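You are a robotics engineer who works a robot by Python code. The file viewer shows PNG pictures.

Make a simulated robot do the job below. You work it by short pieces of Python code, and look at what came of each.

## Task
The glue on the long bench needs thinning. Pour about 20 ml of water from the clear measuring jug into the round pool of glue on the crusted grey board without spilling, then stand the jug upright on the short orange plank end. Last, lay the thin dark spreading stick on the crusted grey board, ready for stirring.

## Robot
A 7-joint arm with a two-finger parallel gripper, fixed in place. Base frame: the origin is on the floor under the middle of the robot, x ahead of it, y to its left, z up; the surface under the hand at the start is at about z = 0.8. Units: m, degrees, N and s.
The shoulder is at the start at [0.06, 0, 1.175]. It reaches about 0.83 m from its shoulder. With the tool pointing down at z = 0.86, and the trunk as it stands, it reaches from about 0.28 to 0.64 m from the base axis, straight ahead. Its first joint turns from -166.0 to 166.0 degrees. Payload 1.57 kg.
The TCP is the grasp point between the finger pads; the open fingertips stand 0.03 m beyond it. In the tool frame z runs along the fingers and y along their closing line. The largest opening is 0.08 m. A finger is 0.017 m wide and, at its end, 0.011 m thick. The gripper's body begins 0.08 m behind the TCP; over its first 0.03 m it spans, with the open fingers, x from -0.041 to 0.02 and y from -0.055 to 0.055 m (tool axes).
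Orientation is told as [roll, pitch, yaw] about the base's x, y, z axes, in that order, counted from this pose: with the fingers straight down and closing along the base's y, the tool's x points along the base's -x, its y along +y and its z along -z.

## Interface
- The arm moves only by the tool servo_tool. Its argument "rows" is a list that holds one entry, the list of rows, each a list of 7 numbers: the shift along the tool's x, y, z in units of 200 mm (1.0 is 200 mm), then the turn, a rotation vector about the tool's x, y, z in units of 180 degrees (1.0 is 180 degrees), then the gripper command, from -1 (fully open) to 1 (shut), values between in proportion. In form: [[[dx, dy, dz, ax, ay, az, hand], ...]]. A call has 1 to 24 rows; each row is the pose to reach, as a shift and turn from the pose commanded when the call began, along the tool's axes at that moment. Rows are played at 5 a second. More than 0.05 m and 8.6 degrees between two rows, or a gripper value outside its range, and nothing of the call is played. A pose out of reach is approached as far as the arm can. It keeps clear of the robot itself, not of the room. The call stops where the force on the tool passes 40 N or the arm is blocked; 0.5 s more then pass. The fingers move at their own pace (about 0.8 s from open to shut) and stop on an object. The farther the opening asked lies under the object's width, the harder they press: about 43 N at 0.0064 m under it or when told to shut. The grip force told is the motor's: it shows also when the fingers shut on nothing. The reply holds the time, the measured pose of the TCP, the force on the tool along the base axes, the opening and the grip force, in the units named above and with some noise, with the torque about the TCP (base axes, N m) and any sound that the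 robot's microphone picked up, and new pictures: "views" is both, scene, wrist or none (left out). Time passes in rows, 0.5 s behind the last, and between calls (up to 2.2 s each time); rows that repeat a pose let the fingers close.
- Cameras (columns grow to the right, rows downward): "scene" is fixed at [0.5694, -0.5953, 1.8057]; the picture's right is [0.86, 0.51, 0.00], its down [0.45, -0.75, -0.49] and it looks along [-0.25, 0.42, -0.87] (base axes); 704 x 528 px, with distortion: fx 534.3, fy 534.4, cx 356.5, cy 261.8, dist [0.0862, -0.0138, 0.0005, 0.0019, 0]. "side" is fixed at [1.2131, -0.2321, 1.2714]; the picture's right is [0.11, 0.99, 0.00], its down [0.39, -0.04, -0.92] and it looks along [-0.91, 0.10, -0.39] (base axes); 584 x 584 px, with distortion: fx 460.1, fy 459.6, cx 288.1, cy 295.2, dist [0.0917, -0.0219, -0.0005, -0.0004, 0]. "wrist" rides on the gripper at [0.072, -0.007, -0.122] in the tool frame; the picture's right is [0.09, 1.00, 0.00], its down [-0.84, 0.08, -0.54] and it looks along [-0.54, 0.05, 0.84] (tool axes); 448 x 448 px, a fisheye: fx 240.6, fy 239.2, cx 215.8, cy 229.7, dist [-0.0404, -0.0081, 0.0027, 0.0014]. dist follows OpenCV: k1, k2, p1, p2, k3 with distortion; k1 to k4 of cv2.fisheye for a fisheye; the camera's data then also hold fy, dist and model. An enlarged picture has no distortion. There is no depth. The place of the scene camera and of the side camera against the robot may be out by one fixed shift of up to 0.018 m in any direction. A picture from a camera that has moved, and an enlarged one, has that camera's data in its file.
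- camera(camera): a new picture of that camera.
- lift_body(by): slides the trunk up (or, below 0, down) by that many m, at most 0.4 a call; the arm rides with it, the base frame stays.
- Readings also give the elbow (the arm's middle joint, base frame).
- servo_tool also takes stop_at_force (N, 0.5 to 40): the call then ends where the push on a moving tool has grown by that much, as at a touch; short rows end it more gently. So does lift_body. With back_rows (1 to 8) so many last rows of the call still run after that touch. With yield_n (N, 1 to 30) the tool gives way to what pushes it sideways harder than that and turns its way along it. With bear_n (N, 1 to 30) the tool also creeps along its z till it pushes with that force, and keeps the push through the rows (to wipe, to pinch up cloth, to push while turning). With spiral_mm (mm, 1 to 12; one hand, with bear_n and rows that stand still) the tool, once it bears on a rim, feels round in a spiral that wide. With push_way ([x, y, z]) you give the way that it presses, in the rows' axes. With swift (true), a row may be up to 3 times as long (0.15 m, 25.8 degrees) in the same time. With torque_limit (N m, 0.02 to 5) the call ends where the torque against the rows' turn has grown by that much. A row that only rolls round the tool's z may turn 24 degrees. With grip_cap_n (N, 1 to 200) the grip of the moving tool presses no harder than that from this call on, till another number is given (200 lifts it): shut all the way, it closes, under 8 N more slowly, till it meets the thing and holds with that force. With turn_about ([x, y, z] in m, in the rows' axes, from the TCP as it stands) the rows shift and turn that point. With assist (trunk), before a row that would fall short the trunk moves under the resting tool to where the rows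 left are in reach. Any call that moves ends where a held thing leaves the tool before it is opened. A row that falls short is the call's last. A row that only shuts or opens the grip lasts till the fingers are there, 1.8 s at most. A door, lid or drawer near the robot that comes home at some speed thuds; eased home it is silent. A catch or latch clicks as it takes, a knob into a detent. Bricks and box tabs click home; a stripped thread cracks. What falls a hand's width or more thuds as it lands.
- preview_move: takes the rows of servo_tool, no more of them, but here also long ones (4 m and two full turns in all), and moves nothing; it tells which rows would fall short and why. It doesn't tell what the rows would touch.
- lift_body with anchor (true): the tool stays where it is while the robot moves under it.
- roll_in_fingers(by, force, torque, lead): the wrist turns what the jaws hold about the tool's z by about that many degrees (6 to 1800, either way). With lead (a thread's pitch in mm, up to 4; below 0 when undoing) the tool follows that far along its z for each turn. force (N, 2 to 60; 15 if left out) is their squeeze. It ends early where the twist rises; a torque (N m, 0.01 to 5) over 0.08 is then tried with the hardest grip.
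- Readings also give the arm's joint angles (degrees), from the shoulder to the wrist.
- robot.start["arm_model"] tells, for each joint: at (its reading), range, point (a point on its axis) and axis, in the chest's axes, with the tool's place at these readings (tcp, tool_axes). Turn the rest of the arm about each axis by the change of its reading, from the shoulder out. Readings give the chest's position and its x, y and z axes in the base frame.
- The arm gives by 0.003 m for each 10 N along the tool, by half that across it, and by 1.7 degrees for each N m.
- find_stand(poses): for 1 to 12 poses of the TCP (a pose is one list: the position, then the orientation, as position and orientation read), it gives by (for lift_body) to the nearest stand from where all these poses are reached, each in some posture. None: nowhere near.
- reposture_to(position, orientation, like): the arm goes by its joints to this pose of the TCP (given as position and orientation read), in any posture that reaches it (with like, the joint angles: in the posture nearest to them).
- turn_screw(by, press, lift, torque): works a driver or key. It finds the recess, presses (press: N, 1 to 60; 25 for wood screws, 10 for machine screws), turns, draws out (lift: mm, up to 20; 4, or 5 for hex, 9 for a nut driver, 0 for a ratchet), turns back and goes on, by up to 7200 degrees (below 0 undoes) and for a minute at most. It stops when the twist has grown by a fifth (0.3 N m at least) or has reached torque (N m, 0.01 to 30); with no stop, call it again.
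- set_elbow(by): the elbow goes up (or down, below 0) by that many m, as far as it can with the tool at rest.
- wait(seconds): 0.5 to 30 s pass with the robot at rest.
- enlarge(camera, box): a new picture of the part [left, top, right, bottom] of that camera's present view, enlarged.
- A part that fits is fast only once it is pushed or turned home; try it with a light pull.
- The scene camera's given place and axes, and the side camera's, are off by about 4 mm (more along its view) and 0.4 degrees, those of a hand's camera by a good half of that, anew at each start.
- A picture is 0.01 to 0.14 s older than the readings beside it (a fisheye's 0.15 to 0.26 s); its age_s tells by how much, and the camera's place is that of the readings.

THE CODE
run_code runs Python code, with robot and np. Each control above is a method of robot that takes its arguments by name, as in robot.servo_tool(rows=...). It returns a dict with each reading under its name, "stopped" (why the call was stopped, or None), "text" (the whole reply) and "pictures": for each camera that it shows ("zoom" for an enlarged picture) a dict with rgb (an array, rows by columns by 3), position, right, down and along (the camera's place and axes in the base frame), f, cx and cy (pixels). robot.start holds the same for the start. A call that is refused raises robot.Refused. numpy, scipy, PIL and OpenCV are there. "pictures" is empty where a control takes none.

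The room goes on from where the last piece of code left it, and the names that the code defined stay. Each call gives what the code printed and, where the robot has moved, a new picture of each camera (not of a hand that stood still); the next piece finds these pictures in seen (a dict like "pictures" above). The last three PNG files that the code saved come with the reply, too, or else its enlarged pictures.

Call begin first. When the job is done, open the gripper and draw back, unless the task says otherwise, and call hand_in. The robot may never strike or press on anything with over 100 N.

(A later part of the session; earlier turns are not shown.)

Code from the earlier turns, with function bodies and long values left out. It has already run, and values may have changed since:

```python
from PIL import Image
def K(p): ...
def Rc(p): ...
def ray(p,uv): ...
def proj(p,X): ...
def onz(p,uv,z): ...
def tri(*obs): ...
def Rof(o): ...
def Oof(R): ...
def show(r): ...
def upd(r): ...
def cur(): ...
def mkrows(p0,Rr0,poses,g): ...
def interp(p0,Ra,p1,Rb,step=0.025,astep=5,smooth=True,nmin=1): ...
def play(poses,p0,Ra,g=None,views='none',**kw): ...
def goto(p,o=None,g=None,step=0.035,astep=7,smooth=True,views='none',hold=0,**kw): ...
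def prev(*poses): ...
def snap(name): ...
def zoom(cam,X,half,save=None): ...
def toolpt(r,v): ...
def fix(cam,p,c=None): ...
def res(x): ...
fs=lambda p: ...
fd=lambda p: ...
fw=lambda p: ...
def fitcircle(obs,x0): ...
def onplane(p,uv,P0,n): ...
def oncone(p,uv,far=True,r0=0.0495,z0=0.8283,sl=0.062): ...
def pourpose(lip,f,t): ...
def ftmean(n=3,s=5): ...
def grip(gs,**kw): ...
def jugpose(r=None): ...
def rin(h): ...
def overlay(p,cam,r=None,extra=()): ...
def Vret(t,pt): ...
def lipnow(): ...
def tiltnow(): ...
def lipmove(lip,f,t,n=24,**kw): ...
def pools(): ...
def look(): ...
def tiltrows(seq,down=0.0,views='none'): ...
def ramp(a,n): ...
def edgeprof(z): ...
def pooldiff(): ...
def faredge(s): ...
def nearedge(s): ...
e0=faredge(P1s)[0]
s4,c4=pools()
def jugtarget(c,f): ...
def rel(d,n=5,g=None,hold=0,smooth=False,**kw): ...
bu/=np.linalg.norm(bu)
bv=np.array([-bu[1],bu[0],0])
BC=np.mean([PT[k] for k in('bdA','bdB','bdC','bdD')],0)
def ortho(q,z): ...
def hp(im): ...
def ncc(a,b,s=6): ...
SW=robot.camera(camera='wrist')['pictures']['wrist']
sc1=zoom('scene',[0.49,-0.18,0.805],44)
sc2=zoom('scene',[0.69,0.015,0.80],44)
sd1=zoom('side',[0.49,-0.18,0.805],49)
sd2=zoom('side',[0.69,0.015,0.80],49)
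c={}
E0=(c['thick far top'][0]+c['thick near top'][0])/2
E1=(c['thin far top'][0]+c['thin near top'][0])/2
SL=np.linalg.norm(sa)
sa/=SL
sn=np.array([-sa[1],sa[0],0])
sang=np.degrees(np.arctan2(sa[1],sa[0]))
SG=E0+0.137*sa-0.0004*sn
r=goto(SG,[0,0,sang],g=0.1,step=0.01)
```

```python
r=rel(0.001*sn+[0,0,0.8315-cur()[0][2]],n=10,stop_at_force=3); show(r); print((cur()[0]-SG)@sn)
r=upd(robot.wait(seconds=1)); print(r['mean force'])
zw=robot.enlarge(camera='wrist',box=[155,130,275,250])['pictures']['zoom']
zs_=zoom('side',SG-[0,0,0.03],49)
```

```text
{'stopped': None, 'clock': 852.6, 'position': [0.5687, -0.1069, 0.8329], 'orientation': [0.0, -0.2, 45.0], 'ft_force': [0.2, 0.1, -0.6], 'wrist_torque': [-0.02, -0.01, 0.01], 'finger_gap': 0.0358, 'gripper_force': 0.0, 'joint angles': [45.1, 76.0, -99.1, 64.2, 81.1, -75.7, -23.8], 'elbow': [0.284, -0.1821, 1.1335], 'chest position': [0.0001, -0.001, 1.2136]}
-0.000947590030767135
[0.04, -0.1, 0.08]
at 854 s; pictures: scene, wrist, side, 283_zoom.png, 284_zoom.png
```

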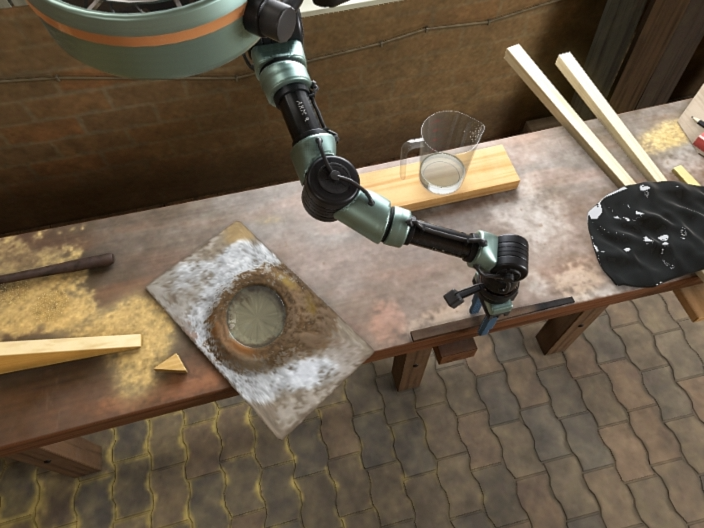

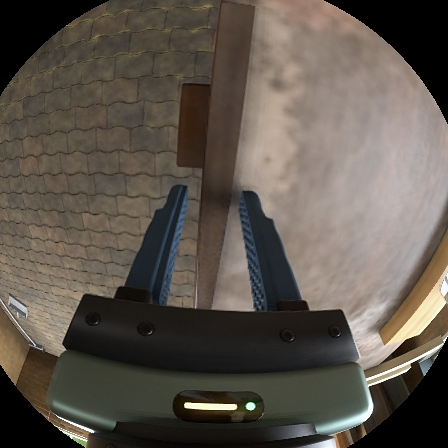

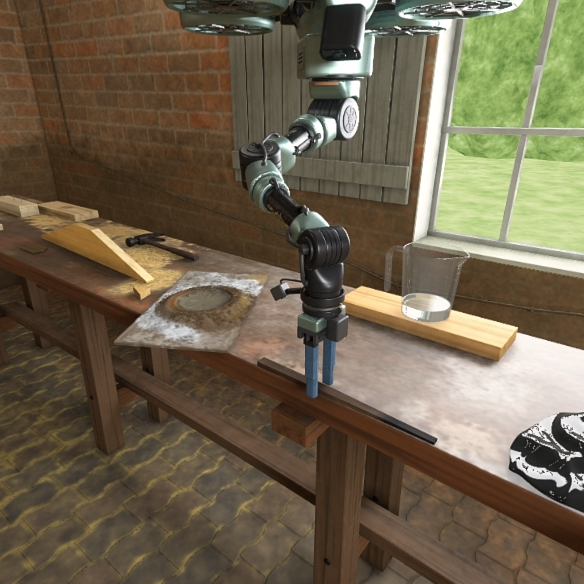

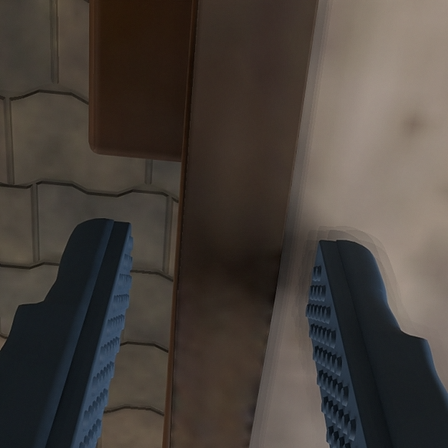

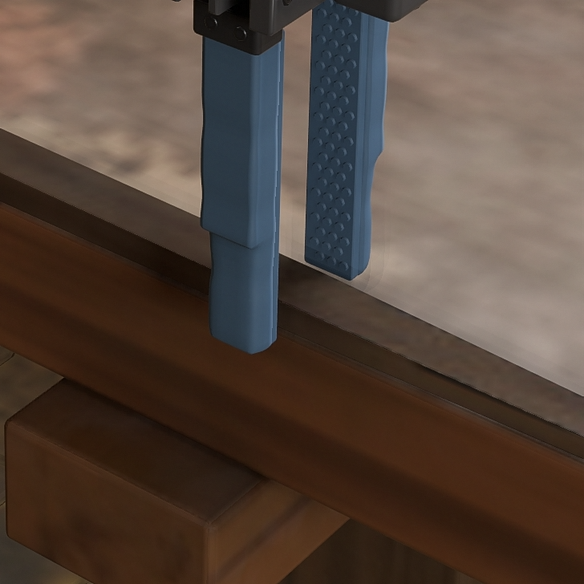

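```python
r=rel(0.0015*sn+[0,0,-0.001],n=2)
for i in range(6):
    r=rel([0,0,-0.001],n=1); r=upd(robot.wait(seconds=0.8)); print(r['position'],r['mean force'],(cur()[0]-SG)@sn)
    if r['mean force'][2]>0.8: break
zt=cur()[0][2]
r=rel([0,0,0.002],n=2); r=upd(robot.wait(seconds=0.8)); print(r['position'],r['mean force'])
r=grip([0.2,0.3,0.38,0.44,0.5,0.55,0.6,0.7,0.8,0.8,0.8],grip_cap_n=25); print(r['text']); rsg=r
zw=robot.enlarge(camera='wrist',box=[155,130,275,250])['pictures']['zoom']
zs_=zoom('side',SG-[0,0,0.03],49)
```

```text
[0.5657, -0.1047, 0.8299] [0.05, -0.11, 0.09] 0.002729611438397323
[0.5661, -0.1039, 0.8311] [0.14, 0.08, 0.02] 0.0030120842896348126
[0.5656, -0.1065, 0.8304] [-0.11, 0.04, -0.08] 0.0015281155956472477
[0.5655, -0.1066, 0.8304] [1.23, 0.75, 3.6] 0.0015281772347091457
[0.5656, -0.1065, 0.83] [-0.11, 0.38, -0.15]
clock: 862.9
position: [0.5653, -0.1058, 0.8301]
orientation: [0.0, -0.3, 45.0]
ft_force: [0.4, 0.2, 0.5]
mean force: [0.02, 0.11, 0.09]
wrist_torque: [-0.04, 0.02, -0.01]
finger_gap: 0.0186
gripper_force: 25.3
joint angles: [45.5, 75.6, -99.3, 64.7, 80.7, -75.5, -23.4]
elbow: [0.2842, -0.1864, 1.1326]
joints allow a turn about the tool's z of: [200.0, -140.0]
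trunk travel left (down, up): [-0.589, 0.401]
chest position: [0.0001, -0.001, 1.2136]
chest axes: [[1.0, 0.0, 0.0], [0.0, 1.0, 0.0], [0.0, 0.0, 1.0]]
at 863 s; pictures: scene, wrist, side, 298_zoom.png, 299_zoom.png
```

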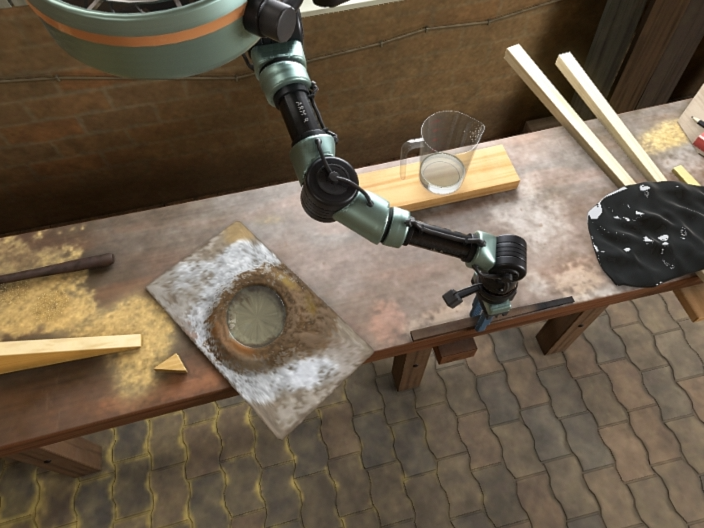

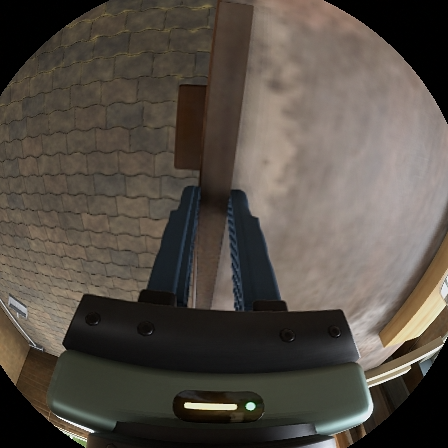

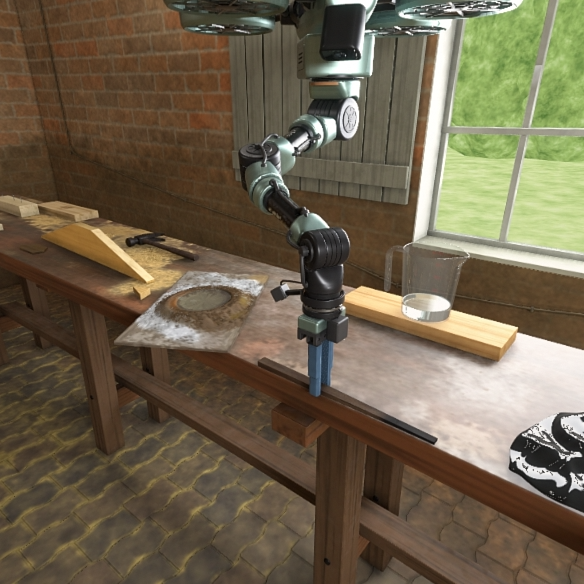

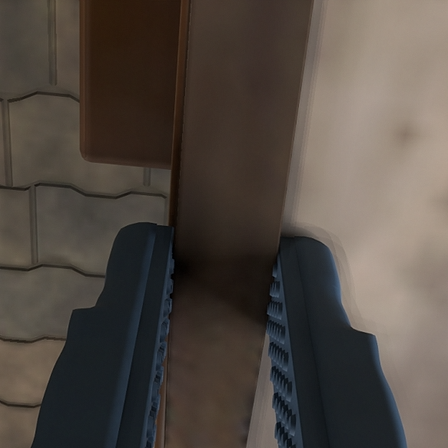

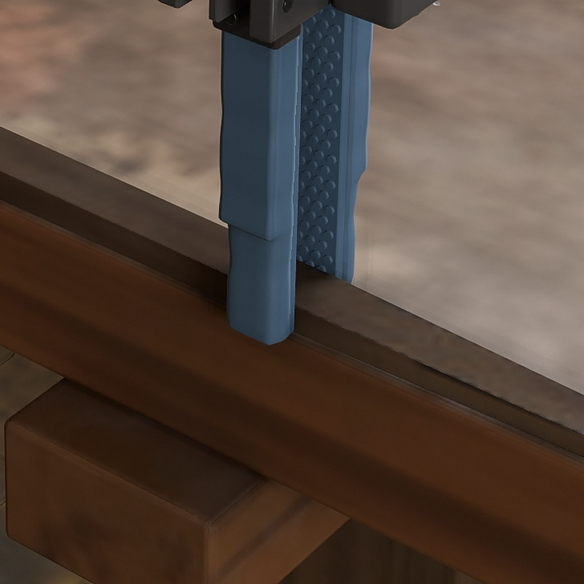

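```python
sgp=(np.array(rsg['position'])-E0)@sa; print(sgp)
r=rel([0,0,0.06],n=12,smooth=True); show(r)
an=np.radians(28); ln=np.cos(an)*bu+np.sin(an)*bv; ld=-np.sin(an)*bu+np.cos(an)*bv
TE=BC+0.127*ln-0.185*ld; print('thick end uv',(TE-BC)@bu,(TE-BC)@bv)
PG=TE+sgp*ld; yawp=np.degrees(np.arctan2(ld[1],ld[0])); print(PG,yawp)
pv=prev(([0.44,-0.23,0.90],[0,0,75]),([PG[0],PG[1],0.89],[0,0,yawp]),([PG[0],PG[1],0.833],[0,0,yawp]))
if 'every row' in pv['text']:
    r=goto([PG[0],PG[1],0.895],[0,0,yawp],step=0.023,astep=4.5); show(r)
    r=goto([PG[0],PG[1],0.852],[0,0,yawp],step=0.008); r=upd(robot.wait(seconds=0.8)); show(r)
    h1=robot.enlarge(camera='scene',box=[200,260,400,445]); h2=robot.enlarge(camera='side',box=[105,230,305,410])
```

```text
0.13630584504418686
{'stopped': None, 'clock': 865.4, 'position': [0.5655, -0.105, 0.8911], 'orientation': [0.0, -0.3, 45.0], 'ft_force': [-0.5, 0.0, -1.0], 'wrist_torque': [0.02, 0.0, 0.0], 'finger_gap': 0.0186, 'gripper_force': 24.7, 'joint angles': [47.5, 80.8, -96.2, 70.4, 83.4, -81.0, -21.1], 'elbow': [0.2821, -0.1992, 1.1645], 'chest position': [0.001, -0.0006, 1.2167]}
thick end uv 0.19898658340847356 -0.10372241620509338
[ 0.3186 -0.3434  0.8015] 103.1655409148199
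every row is in reach
{'stopped': None, 'clock': 870.5, 'position': [0.3177, -0.3436, 0.8961], 'orientation': [0.1, 0.1, 103.1], 'ft_force': [0.2, -1.0, -0.3], 'wrist_torque': [0.0, 0.02, -0.02], 'finger_gap': 0.0186, 'gripper_force': 25.2, 'joint angles': [101.5, 88.4, -104.4, 98.1, 86.2, -76.0, -105.7], 'elbow': [0.0303, -0.2991, 1.1938], 'chest position': [-0.0007, 0.0006, 1.2106]}
{'stopped': None, 'clock': 873.4, 'position': [0.3202, -0.3434, 0.8494], 'orientation': [0.1, 0.1, 103.1], 'ft_force': [-0.1, 0.2, -0.4], 'wrist_torque': [0.0, -0.01, 0.0], 'finger_gap': 0.0186, 'gripper_force': 24.6, 'joint angles': [99.7, 84.0, -108.6, 94.5, 82.0, -72.1, -106.0], 'elbow': [0.0348, -0.2995, 1.17], 'chest position': [0.0003, -0.0002, 1.2136]}
at 873 s; pictures: scene, wrist, side, 306_zoom.png, 307_zoom.png
```

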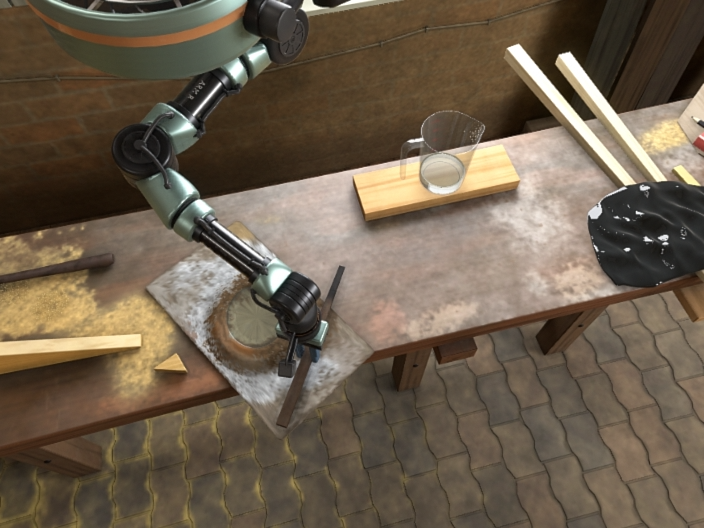

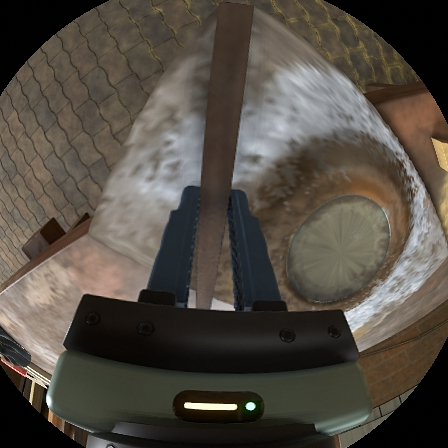

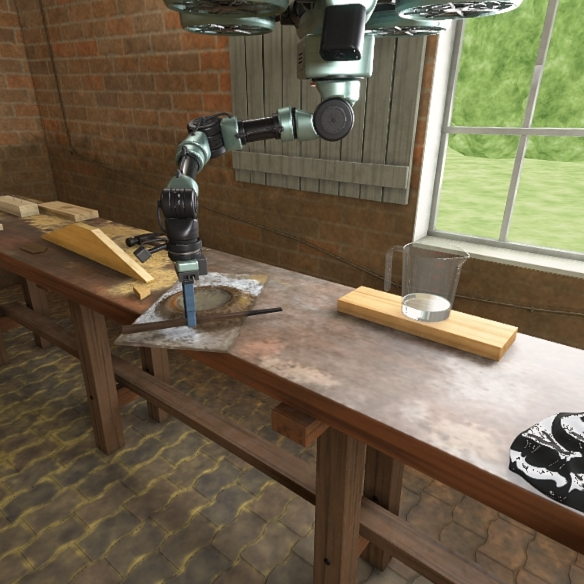

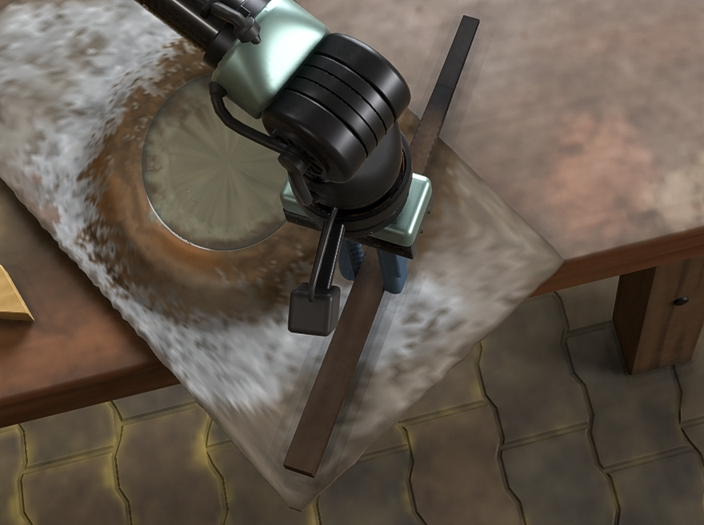

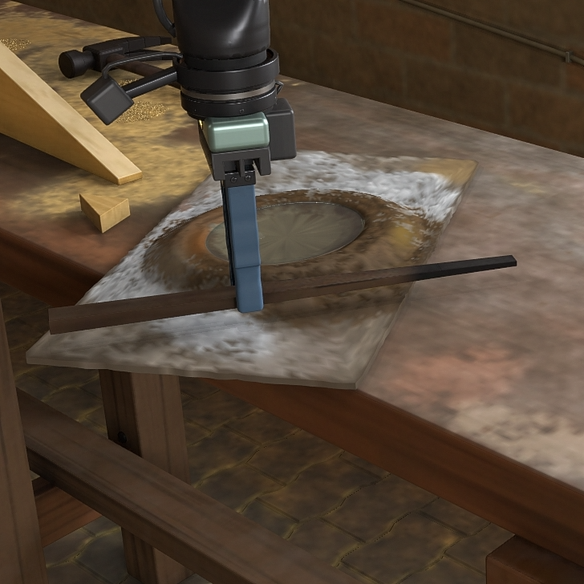

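```python
r=rel(-0.002*ld+[0,0,0.839-cur()[0][2]],n=8,smooth=True,stop_at_force=3); show(r)
for i in range(12):
    r=rel([0,0,-0.0007],n=1); r=upd(robot.wait(seconds=1)); print(r['position'],r['mean force'],r['wrist_torque'])
    if r['mean force'][2]>0.4: break
h1=zoom('side',cur()[0]-[0,0,0.03],85); h2=zoom('side',cur()[0]-[0,0,0.03],49)
```

```text
{'stopped': None, 'clock': 875.5, 'position': [0.321, -0.3468, 0.8406], 'orientation': [0.1, 0.1, 103.1], 'ft_force': [-0.8, 0.1, -0.2], 'wrist_torque': [-0.02, 0.01, 0.02], 'finger_gap': 0.0186, 'gripper_force': 25.3, 'joint angles': [99.3, 82.8, -109.2, 92.9, 81.3, -71.4, -106.8], 'elbow': [0.0373, -0.296, 1.1642], 'chest position': [0.0003, -0.0002, 1.2136]}
[0.3192, -0.3452, 0.8396] [-0.26, -0.04, -0.55] [0.01, 0.0, 0.01]
[0.3188, -0.3459, 0.8381] [0.01, 0.21, -0.39] [0.02, 0.01, 0.0]
[0.3187, -0.346, 0.8375] [0.07, 0.16, -0.41] [-0.01, 0.02, 0.01]
[0.3193, -0.3463, 0.8357] [0.0, -0.28, -0.21] [-0.01, -0.02, 0.02]
[0.3205, -0.3462, 0.8363] [-0.36, 0.11, -0.41] [-0.04, -0.03, -0.02]
[0.3193, -0.3458, 0.8354] [0.27, -0.01, 0.23] [0.06, 0.03, 0.01]
[0.3201, -0.3454, 0.8352] [-0.63, 0.67, 2.45] [-0.04, -0.02, 0.05]
at 886 s; pictures: scene, wrist, side, 324_zoom.png, 325_zoom.png
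```

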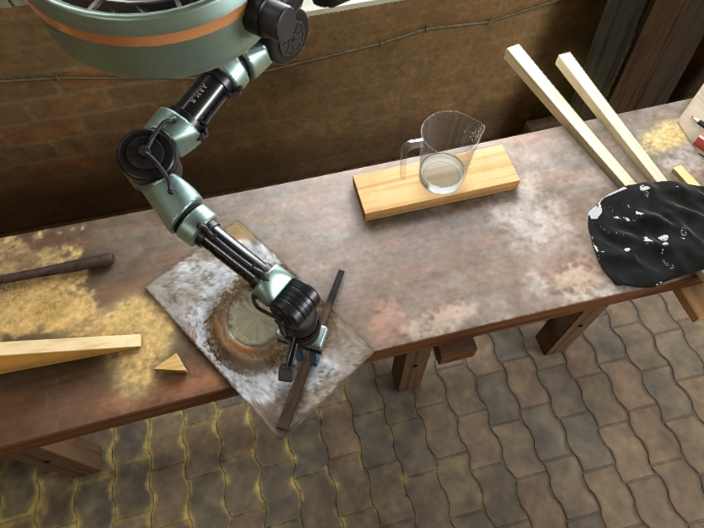

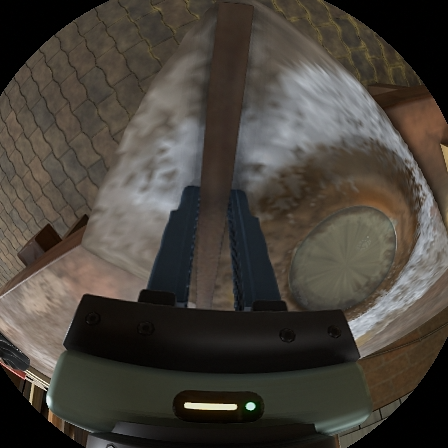

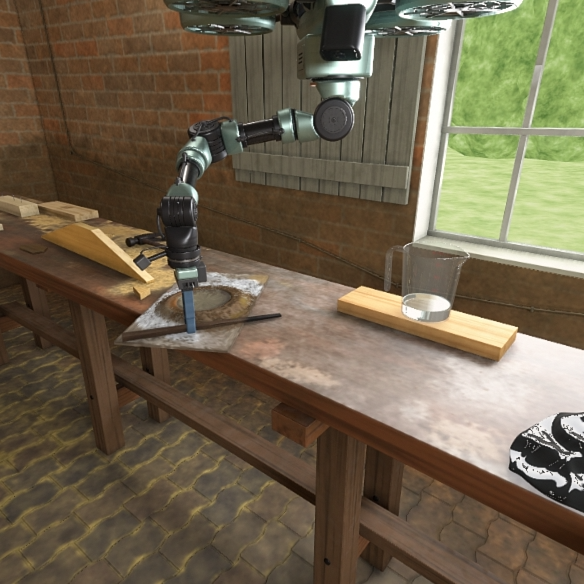

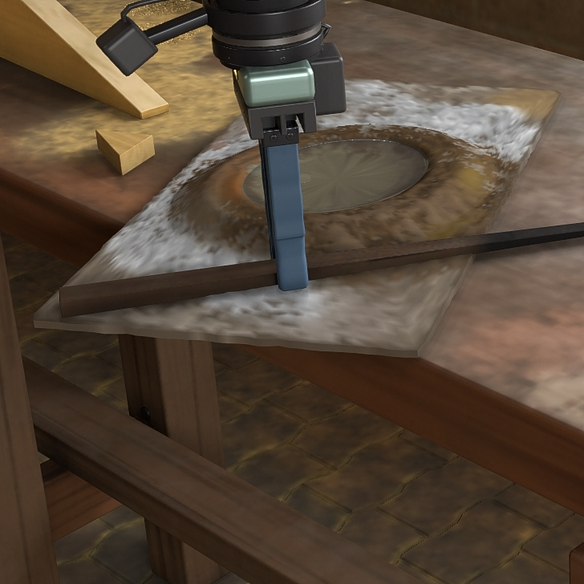

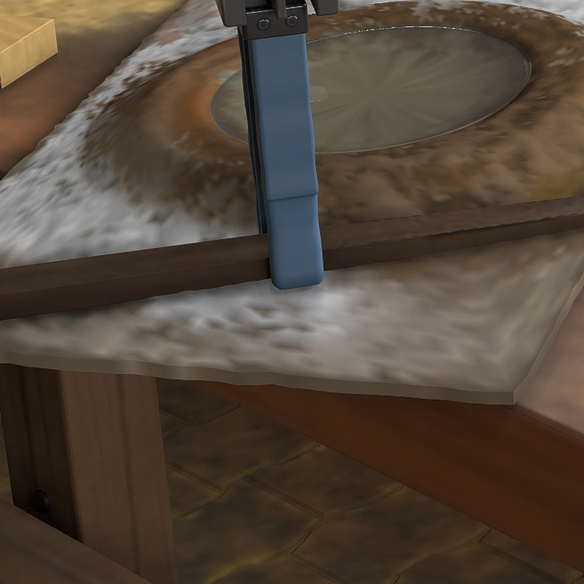

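```python
r=rel([0,0,0.0008],n=1); r=upd(robot.wait(seconds=1)); print(r['position'],r['mean force'])
r=grip([0.62,0.55,0.5,0.45,0.4,0.38,0.38,0.38]); show(r)
r=rel([0,0,0.025],n=10,smooth=True); show(r)
r=rel([0,0,0.10],n=10,smooth=True,g=-1.0); show(r)
r=upd(robot.lift_body(by=0.15)); show(r)
r=upd(robot.wait(seconds=5))
f1=robot.enlarge(camera='scene',box=[135,210,385,445]); f2=robot.enlarge(camera='side',box=[105,215,305,415]); f3=zoom('scene',[0.345,0.16,0.87],70)
```

```text
[0.32, -0.3453, 0.8352] [-0.24, 0.41, 0.28]
{'stopped': None, 'clock': 889.5, 'position': [0.3198, -0.3456, 0.835], 'orientation': [0.1, 0.0, 103.1], 'ft_force': [-0.3, 0.7, 0.0], 'wrist_torque': [-0.01, 0.01, -0.01], 'finger_gap': 0.0248, 'gripper_force': 0.1, 'joint angles': [99.3, 82.2, -109.6, 92.5, 80.8, -71.1, -107.0], 'elbow': [0.0398, -0.2984, 1.1634], 'chest position': [0.0003, -0.0002, 1.2136]}
{'stopped': None, 'clock': 891.9, 'position': [0.3199, -0.3454, 0.8612], 'orientation': [0.1, 0.0, 103.1], 'ft_force': [-0.6, 0.0, 1.3], 'wrist_torque': [0.0, 0.0, 0.02], 'finger_gap': 0.0248, 'gripper_force': 0.0, 'joint angles': [100.2, 84.4, -107.2, 94.9, 82.6, -73.5, -106.5], 'elbow': [0.0352, -0.2984, 1.1753], 'chest position': [0.0003, -0.0002, 1.2136]}
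{'stopped': None, 'clock': 894.3, 'position': [0.3196, -0.3454, 0.9588], 'orientation': [0.0, 0.1, 103.5], 'ft_force': [0.0, -0.9, 0.0], 'wrist_torque': [0.0, 0.02, -0.01], 'finger_gap': 0.0801, 'gripper_force': 0.1, 'joint angles': [102.4, 92.2, -98.3, 99.6, 90.7, -81.4, -106.4], 'elbow': [0.0242, -0.2964, 1.2296], 'chest position': [-0.0005, -0.0004, 1.2221]}
{'stopped': None, 'clock': 896.7, 'position': [0.3198, -0.3436, 1.109], 'orientation': [0.1, 0.1, 103.5], 'ft_force': [-1.2, 0.0, -0.3], 'wrist_torque': [0.01, -0.03, 0.0], 'finger_gap': 0.0801, 'gripper_force': 0.0, 'joint angles': [102.4, 91.9, -98.3, 99.7, 90.3, -81.6, -106.2], 'elbow': [0.0239, -0.2971, 1.3766], 'chest position': [-0.0005, -0.0008, 1.3728]}
at 902 s; pictures: scene, wrist, side, 334_zoom.png, 335_zoom.png, 336_zoom.png
```

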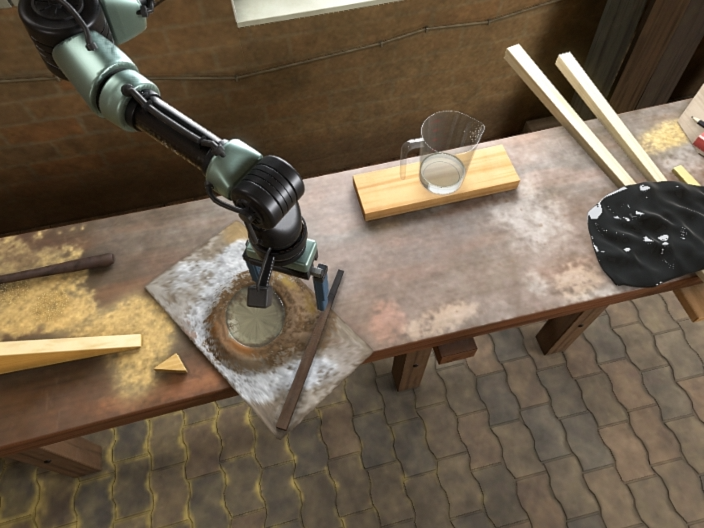

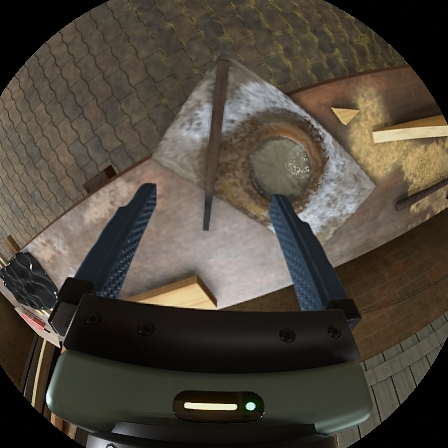

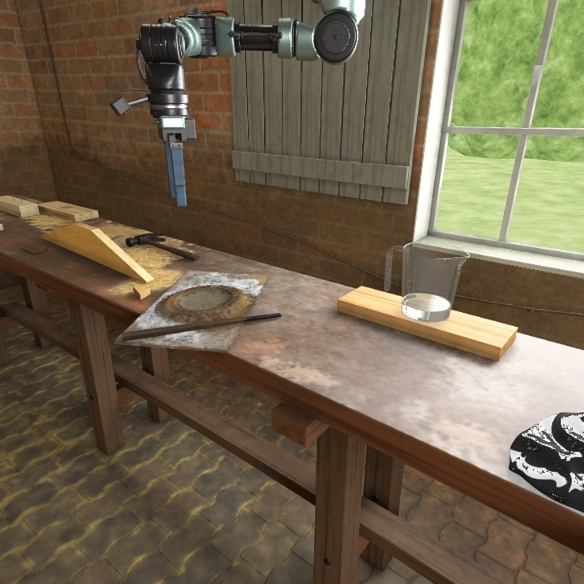

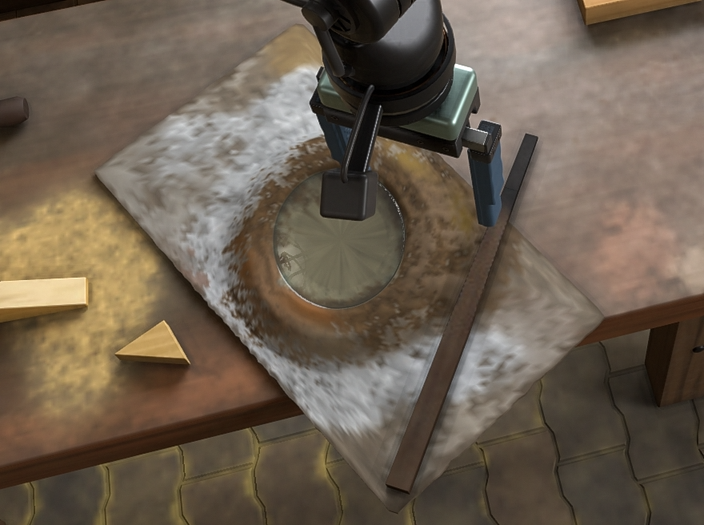

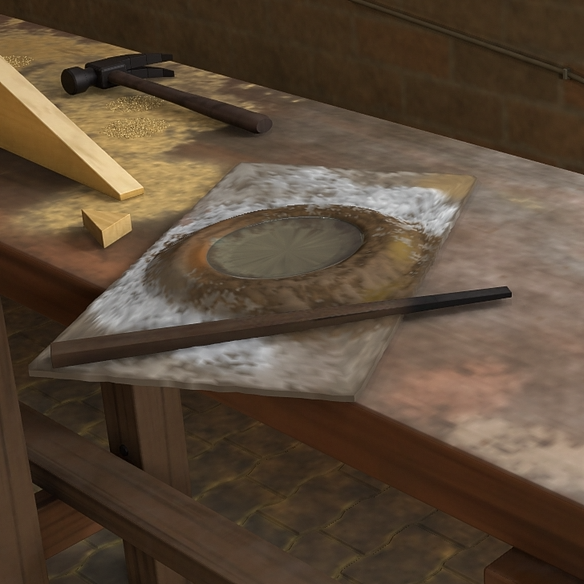

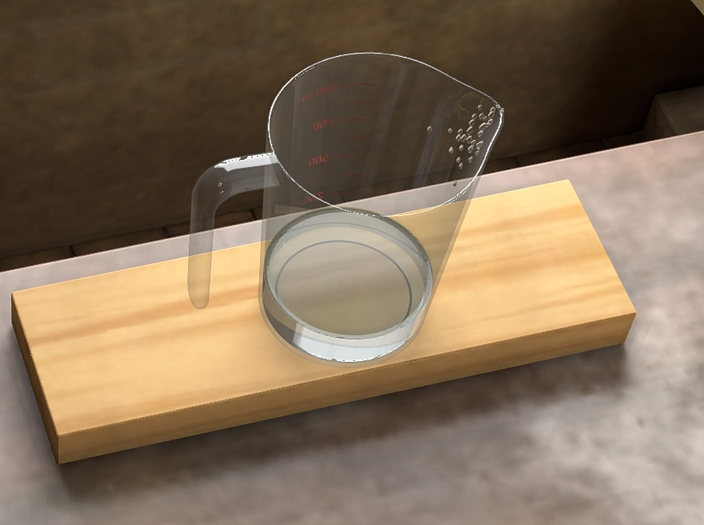

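```python
r=goto([0.40,-0.05,1.17],[0,0,40]); r=upd(robot.wait(seconds=10)); show(r)
s5,c5=pools()
Image.fromarray(np.hstack([c4['rgb'],c5['rgb']])).save('a.png')
Image.fromarray(np.vstack([s4['rgb'][150:400],s5['rgb'][150:400]])).resize((1168,1000),Image.BICUBIC).save('b.png')
Image.fromarray(robot.enlarge(camera='scene',box=[135,210,385,445])['pictures']['zoom']['rgb']).save('c.png')
print(faredge(s4)[0]-e0,faredge(s5)[0]-e0)
```

```text
{'stopped': None, 'clock': 915.2, 'position': [0.3986, -0.0503, 1.1705], 'orientation': [0.0, 0.1, 39.8], 'ft_force': [0.6, 0.7, 0.2], 'wrist_torque': [0.02, 0.02, -0.01], 'finger_gap': 0.0801, 'gripper_force': 0.1, 'joint angles': [69.9, 99.6, -90.3, 122.1, 98.1, -84.6, 12.0], 'elbow': [0.1863, -0.2674, 1.4176], 'chest position': [-0.0004, -0.0007, 1.3689]}
-5.850119453368336 -7.246180436299966
at 915 s; pictures: scene, wrist, side, a.png, b.png, c.png
```

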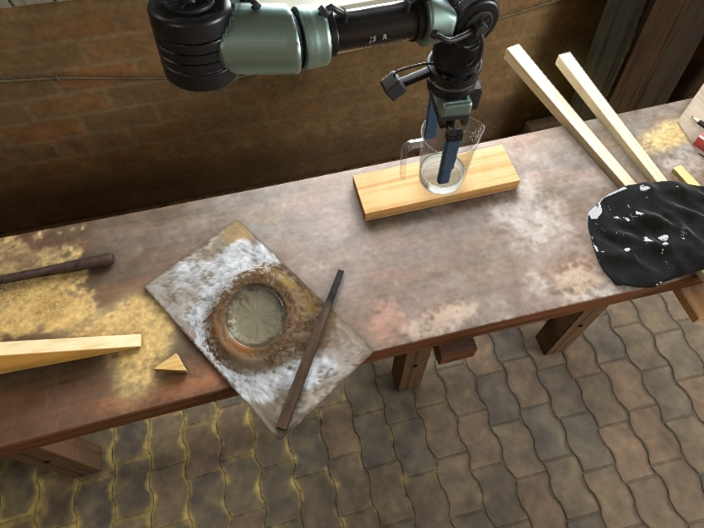

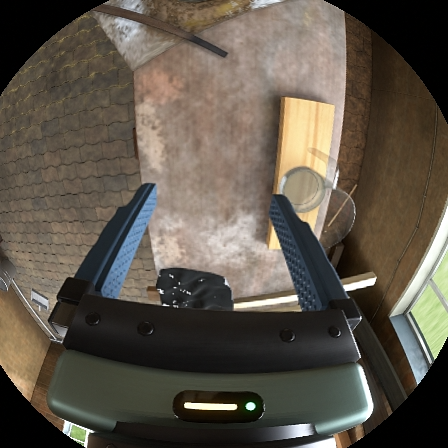

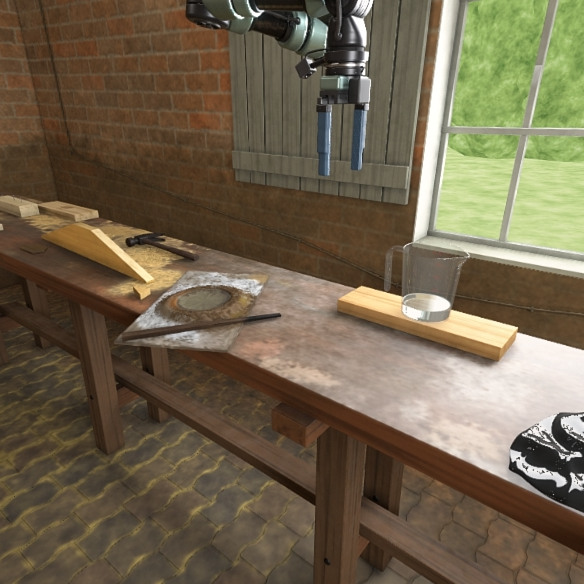

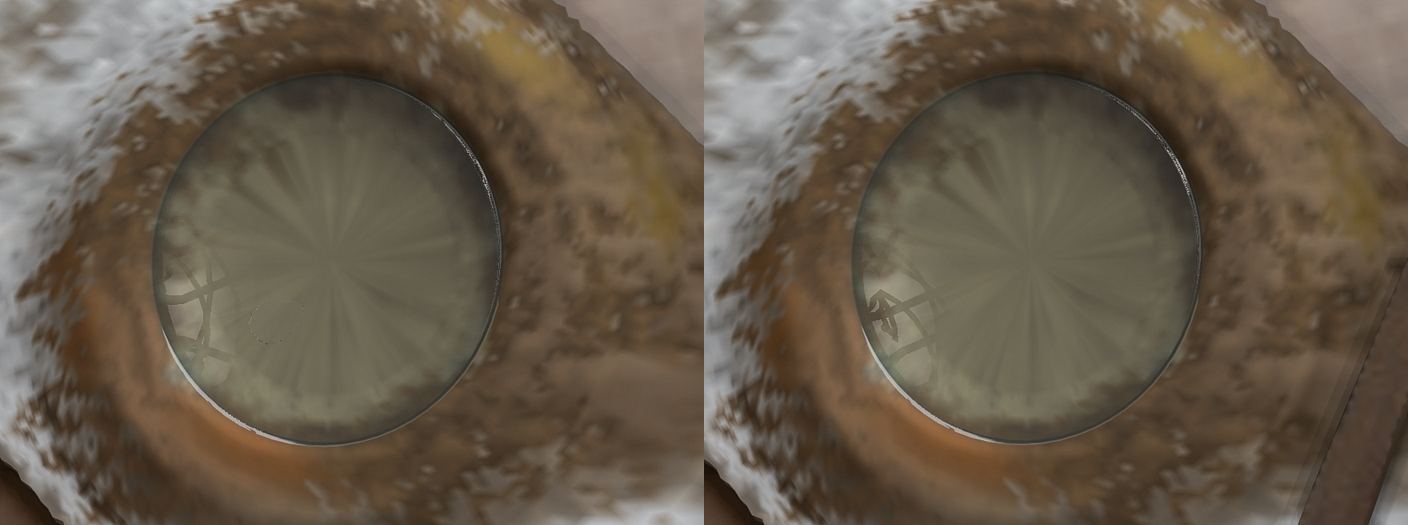

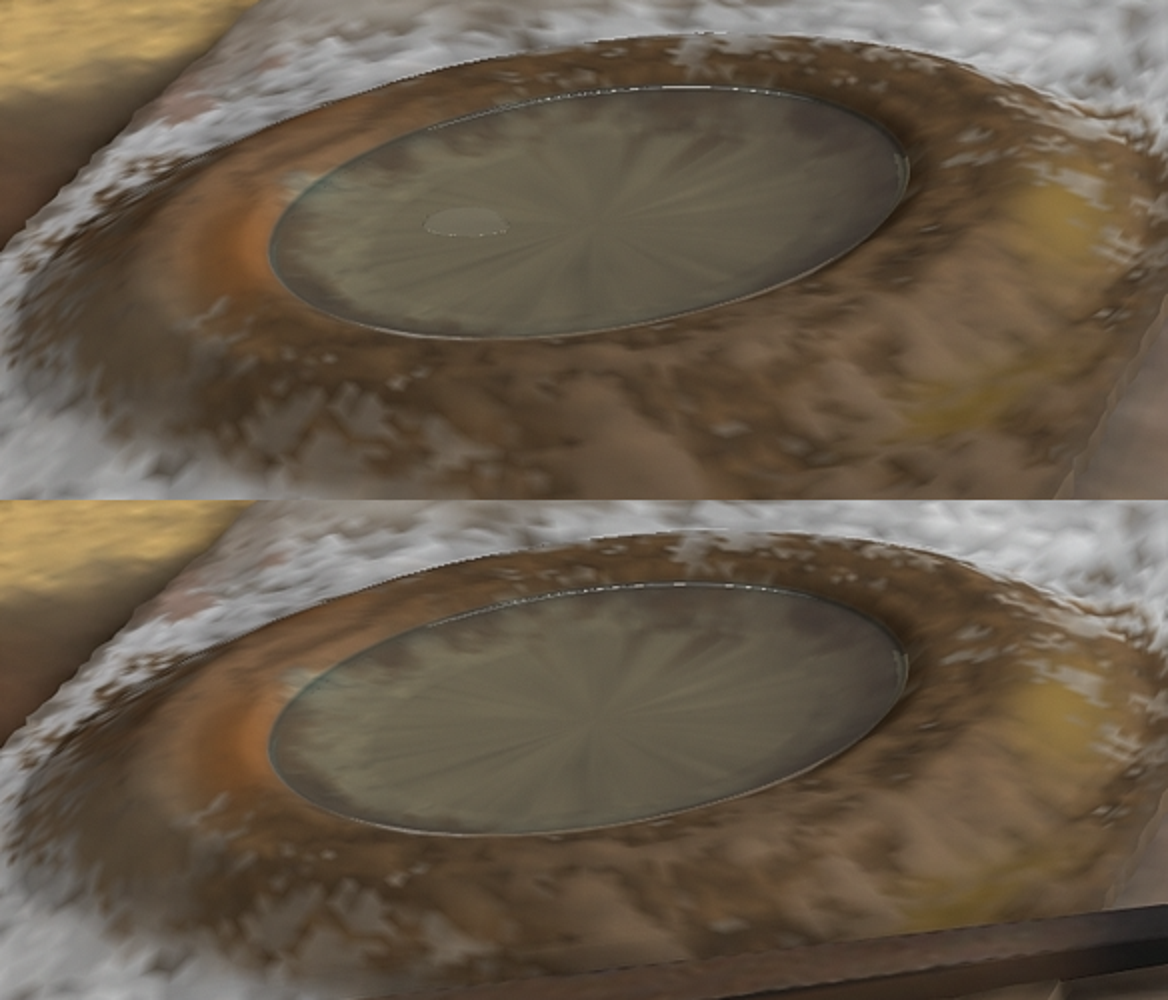

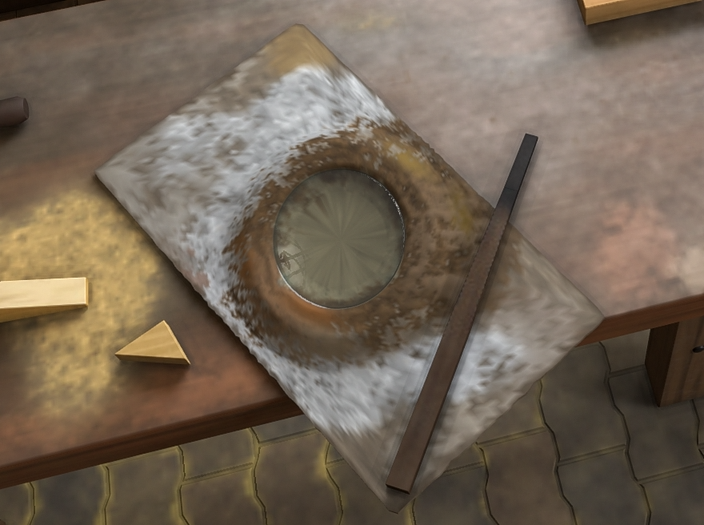

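Request:
hand_in()

```text
Handed in.
```

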